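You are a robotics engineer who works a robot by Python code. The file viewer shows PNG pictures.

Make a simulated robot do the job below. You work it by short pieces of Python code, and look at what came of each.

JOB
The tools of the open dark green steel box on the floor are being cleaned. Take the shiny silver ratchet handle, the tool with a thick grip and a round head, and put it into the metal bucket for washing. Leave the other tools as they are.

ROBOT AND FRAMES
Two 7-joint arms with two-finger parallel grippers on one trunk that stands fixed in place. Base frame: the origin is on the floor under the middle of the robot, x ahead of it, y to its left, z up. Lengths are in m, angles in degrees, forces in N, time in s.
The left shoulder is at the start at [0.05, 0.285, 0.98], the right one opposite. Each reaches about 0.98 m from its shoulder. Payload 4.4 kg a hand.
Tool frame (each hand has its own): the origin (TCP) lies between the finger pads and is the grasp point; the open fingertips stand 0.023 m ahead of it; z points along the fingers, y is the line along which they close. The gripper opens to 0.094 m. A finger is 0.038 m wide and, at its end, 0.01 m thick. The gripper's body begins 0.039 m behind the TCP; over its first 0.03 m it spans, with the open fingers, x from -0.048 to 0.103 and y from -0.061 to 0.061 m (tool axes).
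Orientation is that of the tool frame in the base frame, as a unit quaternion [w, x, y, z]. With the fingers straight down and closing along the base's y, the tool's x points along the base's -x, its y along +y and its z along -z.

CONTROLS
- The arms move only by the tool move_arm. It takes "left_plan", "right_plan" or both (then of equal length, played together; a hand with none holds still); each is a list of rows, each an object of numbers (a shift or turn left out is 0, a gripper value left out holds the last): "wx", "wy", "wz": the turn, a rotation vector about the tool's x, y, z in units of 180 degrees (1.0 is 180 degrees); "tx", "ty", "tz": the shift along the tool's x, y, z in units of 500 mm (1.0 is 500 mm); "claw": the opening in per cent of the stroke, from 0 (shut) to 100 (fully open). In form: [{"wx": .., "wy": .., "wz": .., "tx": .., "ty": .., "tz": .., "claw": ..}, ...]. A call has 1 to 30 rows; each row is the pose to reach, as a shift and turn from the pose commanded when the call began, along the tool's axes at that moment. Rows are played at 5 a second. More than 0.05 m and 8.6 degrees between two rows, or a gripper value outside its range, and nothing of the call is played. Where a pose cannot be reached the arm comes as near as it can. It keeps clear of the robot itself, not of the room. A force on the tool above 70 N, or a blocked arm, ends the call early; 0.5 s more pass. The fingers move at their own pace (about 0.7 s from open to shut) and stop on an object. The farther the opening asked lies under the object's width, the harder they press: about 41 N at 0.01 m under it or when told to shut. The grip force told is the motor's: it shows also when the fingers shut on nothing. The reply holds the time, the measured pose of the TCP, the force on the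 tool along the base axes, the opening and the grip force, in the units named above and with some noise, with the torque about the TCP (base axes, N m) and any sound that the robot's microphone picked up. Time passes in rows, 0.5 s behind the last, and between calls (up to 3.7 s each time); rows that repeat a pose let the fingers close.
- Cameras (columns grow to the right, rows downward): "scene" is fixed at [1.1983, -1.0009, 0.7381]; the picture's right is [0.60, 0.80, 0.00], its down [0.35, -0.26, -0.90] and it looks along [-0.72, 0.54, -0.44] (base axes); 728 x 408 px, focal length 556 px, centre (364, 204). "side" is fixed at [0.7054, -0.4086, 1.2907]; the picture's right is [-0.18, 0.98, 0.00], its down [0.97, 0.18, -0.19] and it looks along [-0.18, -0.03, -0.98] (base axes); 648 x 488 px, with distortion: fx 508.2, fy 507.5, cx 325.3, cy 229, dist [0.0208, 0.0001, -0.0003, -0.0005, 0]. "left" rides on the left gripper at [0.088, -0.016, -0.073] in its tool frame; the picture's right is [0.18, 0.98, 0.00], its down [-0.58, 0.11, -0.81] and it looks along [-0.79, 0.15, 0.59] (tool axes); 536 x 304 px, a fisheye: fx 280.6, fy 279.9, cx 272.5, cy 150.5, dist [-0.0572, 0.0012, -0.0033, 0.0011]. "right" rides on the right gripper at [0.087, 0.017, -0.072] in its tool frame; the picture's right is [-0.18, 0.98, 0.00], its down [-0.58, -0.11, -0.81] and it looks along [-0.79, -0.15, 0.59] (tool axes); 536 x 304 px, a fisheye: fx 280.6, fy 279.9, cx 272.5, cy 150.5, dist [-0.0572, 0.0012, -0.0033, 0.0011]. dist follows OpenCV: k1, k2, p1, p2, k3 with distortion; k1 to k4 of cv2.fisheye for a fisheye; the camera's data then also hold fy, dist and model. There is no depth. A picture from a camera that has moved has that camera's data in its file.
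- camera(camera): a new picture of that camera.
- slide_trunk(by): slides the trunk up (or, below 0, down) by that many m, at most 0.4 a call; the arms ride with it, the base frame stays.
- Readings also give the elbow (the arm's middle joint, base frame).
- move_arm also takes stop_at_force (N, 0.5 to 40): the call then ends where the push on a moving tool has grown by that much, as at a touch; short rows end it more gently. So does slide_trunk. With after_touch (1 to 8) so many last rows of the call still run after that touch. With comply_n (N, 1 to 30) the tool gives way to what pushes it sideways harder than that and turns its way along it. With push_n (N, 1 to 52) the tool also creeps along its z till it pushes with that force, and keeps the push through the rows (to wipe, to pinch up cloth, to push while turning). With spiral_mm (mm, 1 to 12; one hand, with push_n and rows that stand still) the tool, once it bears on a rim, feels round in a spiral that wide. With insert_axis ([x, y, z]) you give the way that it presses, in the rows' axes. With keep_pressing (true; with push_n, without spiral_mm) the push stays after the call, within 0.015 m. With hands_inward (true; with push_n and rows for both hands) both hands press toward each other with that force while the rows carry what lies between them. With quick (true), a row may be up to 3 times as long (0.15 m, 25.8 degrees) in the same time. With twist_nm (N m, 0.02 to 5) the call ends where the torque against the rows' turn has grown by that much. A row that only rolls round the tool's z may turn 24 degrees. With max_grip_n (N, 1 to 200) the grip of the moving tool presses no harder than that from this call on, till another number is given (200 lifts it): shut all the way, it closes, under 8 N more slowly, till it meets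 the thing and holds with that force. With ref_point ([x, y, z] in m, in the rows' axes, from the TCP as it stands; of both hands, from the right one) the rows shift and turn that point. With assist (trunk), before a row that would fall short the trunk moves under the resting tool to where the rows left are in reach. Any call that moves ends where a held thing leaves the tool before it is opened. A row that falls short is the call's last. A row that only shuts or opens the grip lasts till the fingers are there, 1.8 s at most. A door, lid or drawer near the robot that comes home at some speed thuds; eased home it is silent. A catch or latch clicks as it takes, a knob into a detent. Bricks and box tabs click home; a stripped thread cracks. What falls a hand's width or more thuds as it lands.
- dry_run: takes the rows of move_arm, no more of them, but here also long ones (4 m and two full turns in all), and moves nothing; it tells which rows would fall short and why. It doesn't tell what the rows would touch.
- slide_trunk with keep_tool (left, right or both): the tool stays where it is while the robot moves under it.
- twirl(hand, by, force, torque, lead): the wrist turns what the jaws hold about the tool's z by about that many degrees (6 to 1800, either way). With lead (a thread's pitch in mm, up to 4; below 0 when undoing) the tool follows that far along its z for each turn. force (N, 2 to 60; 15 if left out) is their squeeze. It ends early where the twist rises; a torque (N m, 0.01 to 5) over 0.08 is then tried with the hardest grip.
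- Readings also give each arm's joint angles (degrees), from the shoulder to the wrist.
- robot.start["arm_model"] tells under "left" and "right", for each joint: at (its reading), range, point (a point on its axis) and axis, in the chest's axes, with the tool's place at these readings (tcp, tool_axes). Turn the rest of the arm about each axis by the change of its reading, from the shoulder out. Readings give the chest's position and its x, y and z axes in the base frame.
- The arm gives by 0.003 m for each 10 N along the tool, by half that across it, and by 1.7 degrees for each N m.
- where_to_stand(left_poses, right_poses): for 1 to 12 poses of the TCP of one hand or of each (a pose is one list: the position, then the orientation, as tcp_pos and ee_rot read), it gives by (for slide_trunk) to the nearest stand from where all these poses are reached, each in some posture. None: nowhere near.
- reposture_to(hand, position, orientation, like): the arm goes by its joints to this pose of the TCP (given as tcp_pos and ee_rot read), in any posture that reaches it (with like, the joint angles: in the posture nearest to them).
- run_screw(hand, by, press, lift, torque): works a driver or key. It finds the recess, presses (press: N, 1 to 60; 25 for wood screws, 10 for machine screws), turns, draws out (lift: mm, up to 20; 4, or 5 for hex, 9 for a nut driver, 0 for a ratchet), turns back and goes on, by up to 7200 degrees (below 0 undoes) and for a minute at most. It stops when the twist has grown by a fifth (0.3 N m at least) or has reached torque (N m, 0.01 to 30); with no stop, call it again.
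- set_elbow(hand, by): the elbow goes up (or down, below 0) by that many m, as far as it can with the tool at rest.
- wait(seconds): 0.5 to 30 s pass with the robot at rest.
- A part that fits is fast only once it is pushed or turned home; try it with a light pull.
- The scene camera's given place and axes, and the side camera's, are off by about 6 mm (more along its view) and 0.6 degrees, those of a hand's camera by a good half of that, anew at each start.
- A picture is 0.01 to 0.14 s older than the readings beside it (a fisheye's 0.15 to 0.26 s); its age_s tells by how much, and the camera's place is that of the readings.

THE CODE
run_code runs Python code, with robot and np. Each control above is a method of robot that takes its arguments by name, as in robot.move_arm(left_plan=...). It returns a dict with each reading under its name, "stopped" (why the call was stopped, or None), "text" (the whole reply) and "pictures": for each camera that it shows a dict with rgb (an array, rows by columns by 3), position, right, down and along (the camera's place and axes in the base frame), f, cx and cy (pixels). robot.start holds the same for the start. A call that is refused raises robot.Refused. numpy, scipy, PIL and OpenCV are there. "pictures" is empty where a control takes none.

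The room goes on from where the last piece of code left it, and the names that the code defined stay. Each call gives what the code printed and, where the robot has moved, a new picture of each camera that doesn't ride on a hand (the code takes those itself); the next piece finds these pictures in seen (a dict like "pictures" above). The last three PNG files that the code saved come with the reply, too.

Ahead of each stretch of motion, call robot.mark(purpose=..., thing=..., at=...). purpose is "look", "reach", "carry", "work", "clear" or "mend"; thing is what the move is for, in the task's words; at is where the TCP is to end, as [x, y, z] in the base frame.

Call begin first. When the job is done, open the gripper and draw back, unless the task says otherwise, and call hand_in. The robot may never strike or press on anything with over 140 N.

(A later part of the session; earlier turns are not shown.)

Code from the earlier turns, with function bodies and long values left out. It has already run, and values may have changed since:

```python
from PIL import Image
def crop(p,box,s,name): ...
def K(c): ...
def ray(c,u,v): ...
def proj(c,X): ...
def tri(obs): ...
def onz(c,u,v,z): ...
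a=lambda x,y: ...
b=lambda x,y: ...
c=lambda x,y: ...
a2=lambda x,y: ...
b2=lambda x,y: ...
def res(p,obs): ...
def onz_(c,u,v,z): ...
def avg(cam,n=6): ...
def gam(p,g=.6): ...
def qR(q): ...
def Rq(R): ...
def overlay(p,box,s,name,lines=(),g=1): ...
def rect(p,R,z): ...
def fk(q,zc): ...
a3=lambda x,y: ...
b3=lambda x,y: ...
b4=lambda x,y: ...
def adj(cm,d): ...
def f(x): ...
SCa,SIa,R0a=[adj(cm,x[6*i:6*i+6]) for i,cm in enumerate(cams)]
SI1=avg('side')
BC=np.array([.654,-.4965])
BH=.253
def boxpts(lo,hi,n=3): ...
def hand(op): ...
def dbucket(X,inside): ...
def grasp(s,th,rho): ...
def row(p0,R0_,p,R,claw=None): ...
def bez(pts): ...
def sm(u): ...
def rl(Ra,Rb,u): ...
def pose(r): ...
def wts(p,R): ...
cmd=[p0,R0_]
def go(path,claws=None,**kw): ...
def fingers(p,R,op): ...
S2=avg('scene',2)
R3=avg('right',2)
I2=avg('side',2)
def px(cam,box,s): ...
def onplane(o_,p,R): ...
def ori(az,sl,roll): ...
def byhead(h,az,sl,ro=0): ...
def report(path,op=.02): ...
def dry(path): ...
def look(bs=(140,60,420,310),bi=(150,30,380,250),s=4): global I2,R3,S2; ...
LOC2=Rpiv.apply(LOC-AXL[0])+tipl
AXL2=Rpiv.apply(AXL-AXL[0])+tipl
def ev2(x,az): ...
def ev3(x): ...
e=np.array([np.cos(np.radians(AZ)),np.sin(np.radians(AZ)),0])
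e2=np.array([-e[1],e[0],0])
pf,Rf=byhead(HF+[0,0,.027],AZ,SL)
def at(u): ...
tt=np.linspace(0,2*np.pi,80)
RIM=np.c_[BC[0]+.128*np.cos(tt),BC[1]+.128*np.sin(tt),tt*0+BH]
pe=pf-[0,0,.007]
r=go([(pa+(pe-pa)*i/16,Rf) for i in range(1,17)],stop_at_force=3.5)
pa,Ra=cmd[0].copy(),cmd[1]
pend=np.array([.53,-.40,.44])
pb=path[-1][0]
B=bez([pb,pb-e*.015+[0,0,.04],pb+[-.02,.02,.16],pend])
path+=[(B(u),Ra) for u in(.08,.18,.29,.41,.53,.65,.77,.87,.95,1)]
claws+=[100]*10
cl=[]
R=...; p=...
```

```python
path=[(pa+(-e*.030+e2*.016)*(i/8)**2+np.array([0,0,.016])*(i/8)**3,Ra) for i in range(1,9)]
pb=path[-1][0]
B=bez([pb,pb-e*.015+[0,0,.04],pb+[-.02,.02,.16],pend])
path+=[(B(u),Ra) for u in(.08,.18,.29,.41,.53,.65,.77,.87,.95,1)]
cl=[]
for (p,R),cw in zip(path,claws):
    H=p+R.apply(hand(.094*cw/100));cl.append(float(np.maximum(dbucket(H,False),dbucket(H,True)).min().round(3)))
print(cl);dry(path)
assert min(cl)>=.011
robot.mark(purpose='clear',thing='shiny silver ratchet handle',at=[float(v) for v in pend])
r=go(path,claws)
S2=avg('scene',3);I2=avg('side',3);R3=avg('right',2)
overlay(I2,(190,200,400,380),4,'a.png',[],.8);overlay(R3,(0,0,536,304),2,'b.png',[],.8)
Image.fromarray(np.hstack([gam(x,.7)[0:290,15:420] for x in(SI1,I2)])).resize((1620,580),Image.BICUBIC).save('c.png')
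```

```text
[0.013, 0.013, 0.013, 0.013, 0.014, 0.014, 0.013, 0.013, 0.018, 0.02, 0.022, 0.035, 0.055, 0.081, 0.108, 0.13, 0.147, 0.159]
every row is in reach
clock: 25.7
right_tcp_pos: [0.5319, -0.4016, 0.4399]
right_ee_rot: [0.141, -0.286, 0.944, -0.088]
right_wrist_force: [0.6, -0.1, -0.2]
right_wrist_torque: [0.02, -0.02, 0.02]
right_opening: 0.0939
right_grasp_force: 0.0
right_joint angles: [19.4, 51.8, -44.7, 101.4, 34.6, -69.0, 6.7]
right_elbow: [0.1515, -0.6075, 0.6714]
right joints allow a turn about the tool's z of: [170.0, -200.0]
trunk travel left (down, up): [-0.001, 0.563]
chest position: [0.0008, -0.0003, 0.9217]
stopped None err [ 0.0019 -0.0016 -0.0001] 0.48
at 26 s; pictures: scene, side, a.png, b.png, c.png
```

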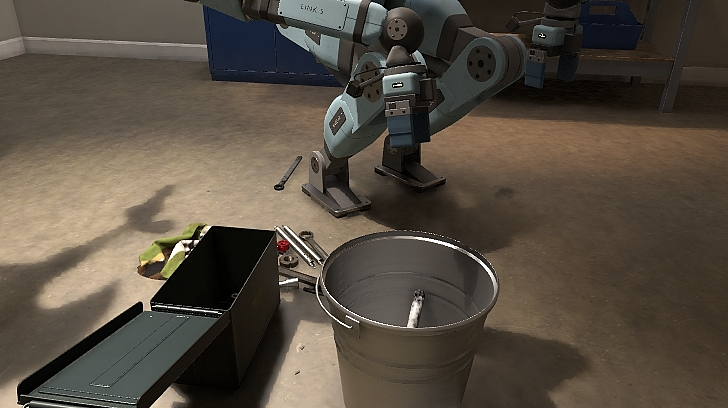

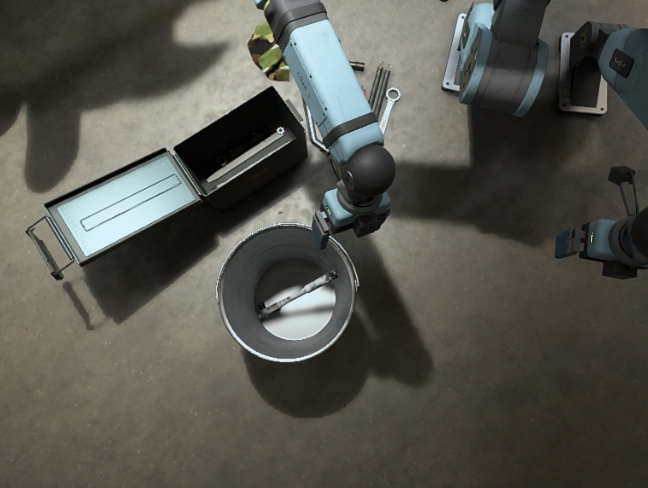

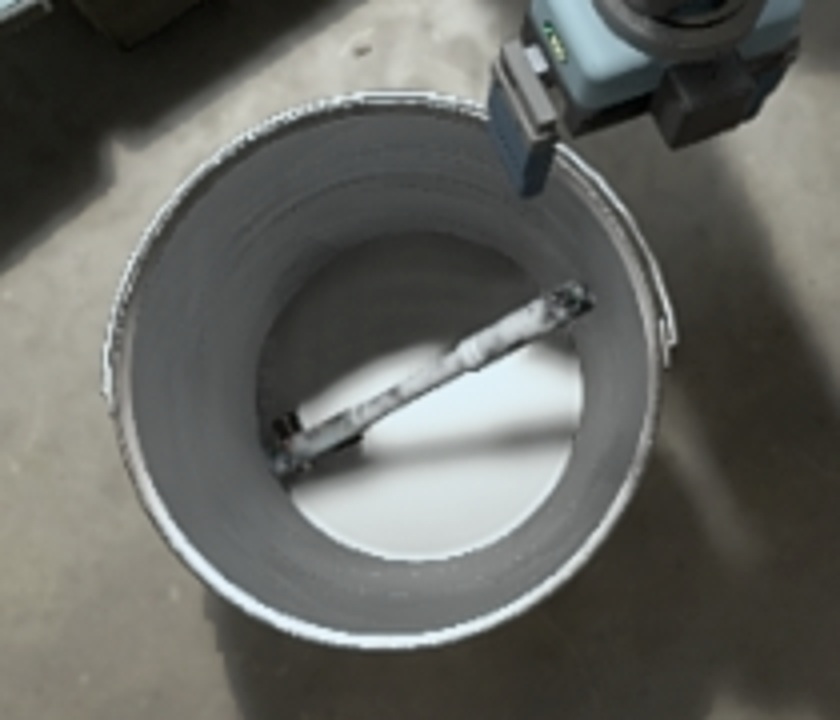

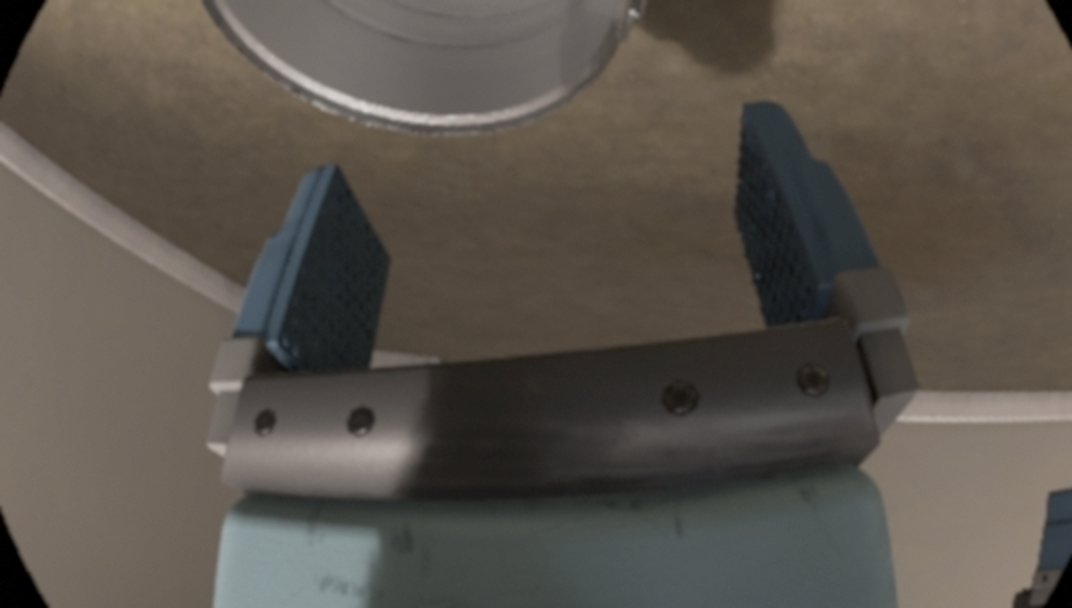

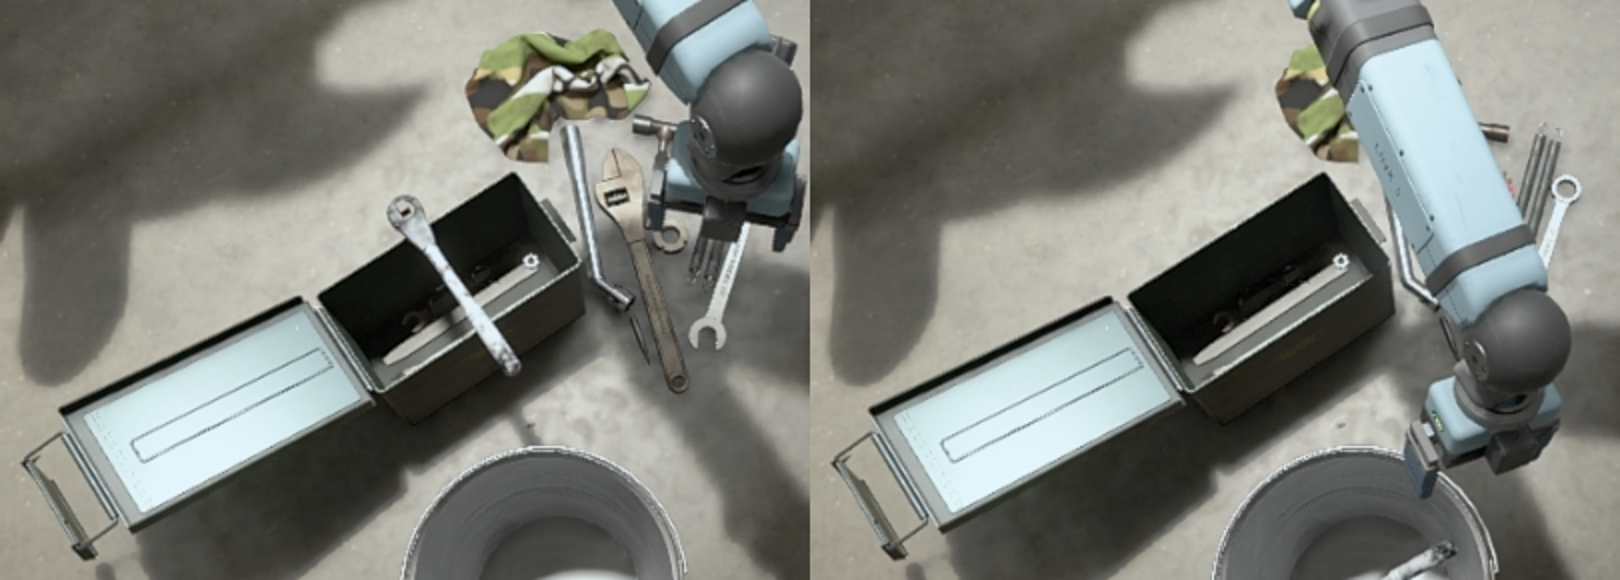

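Request:
hand_in()

```text
Handed in.
```

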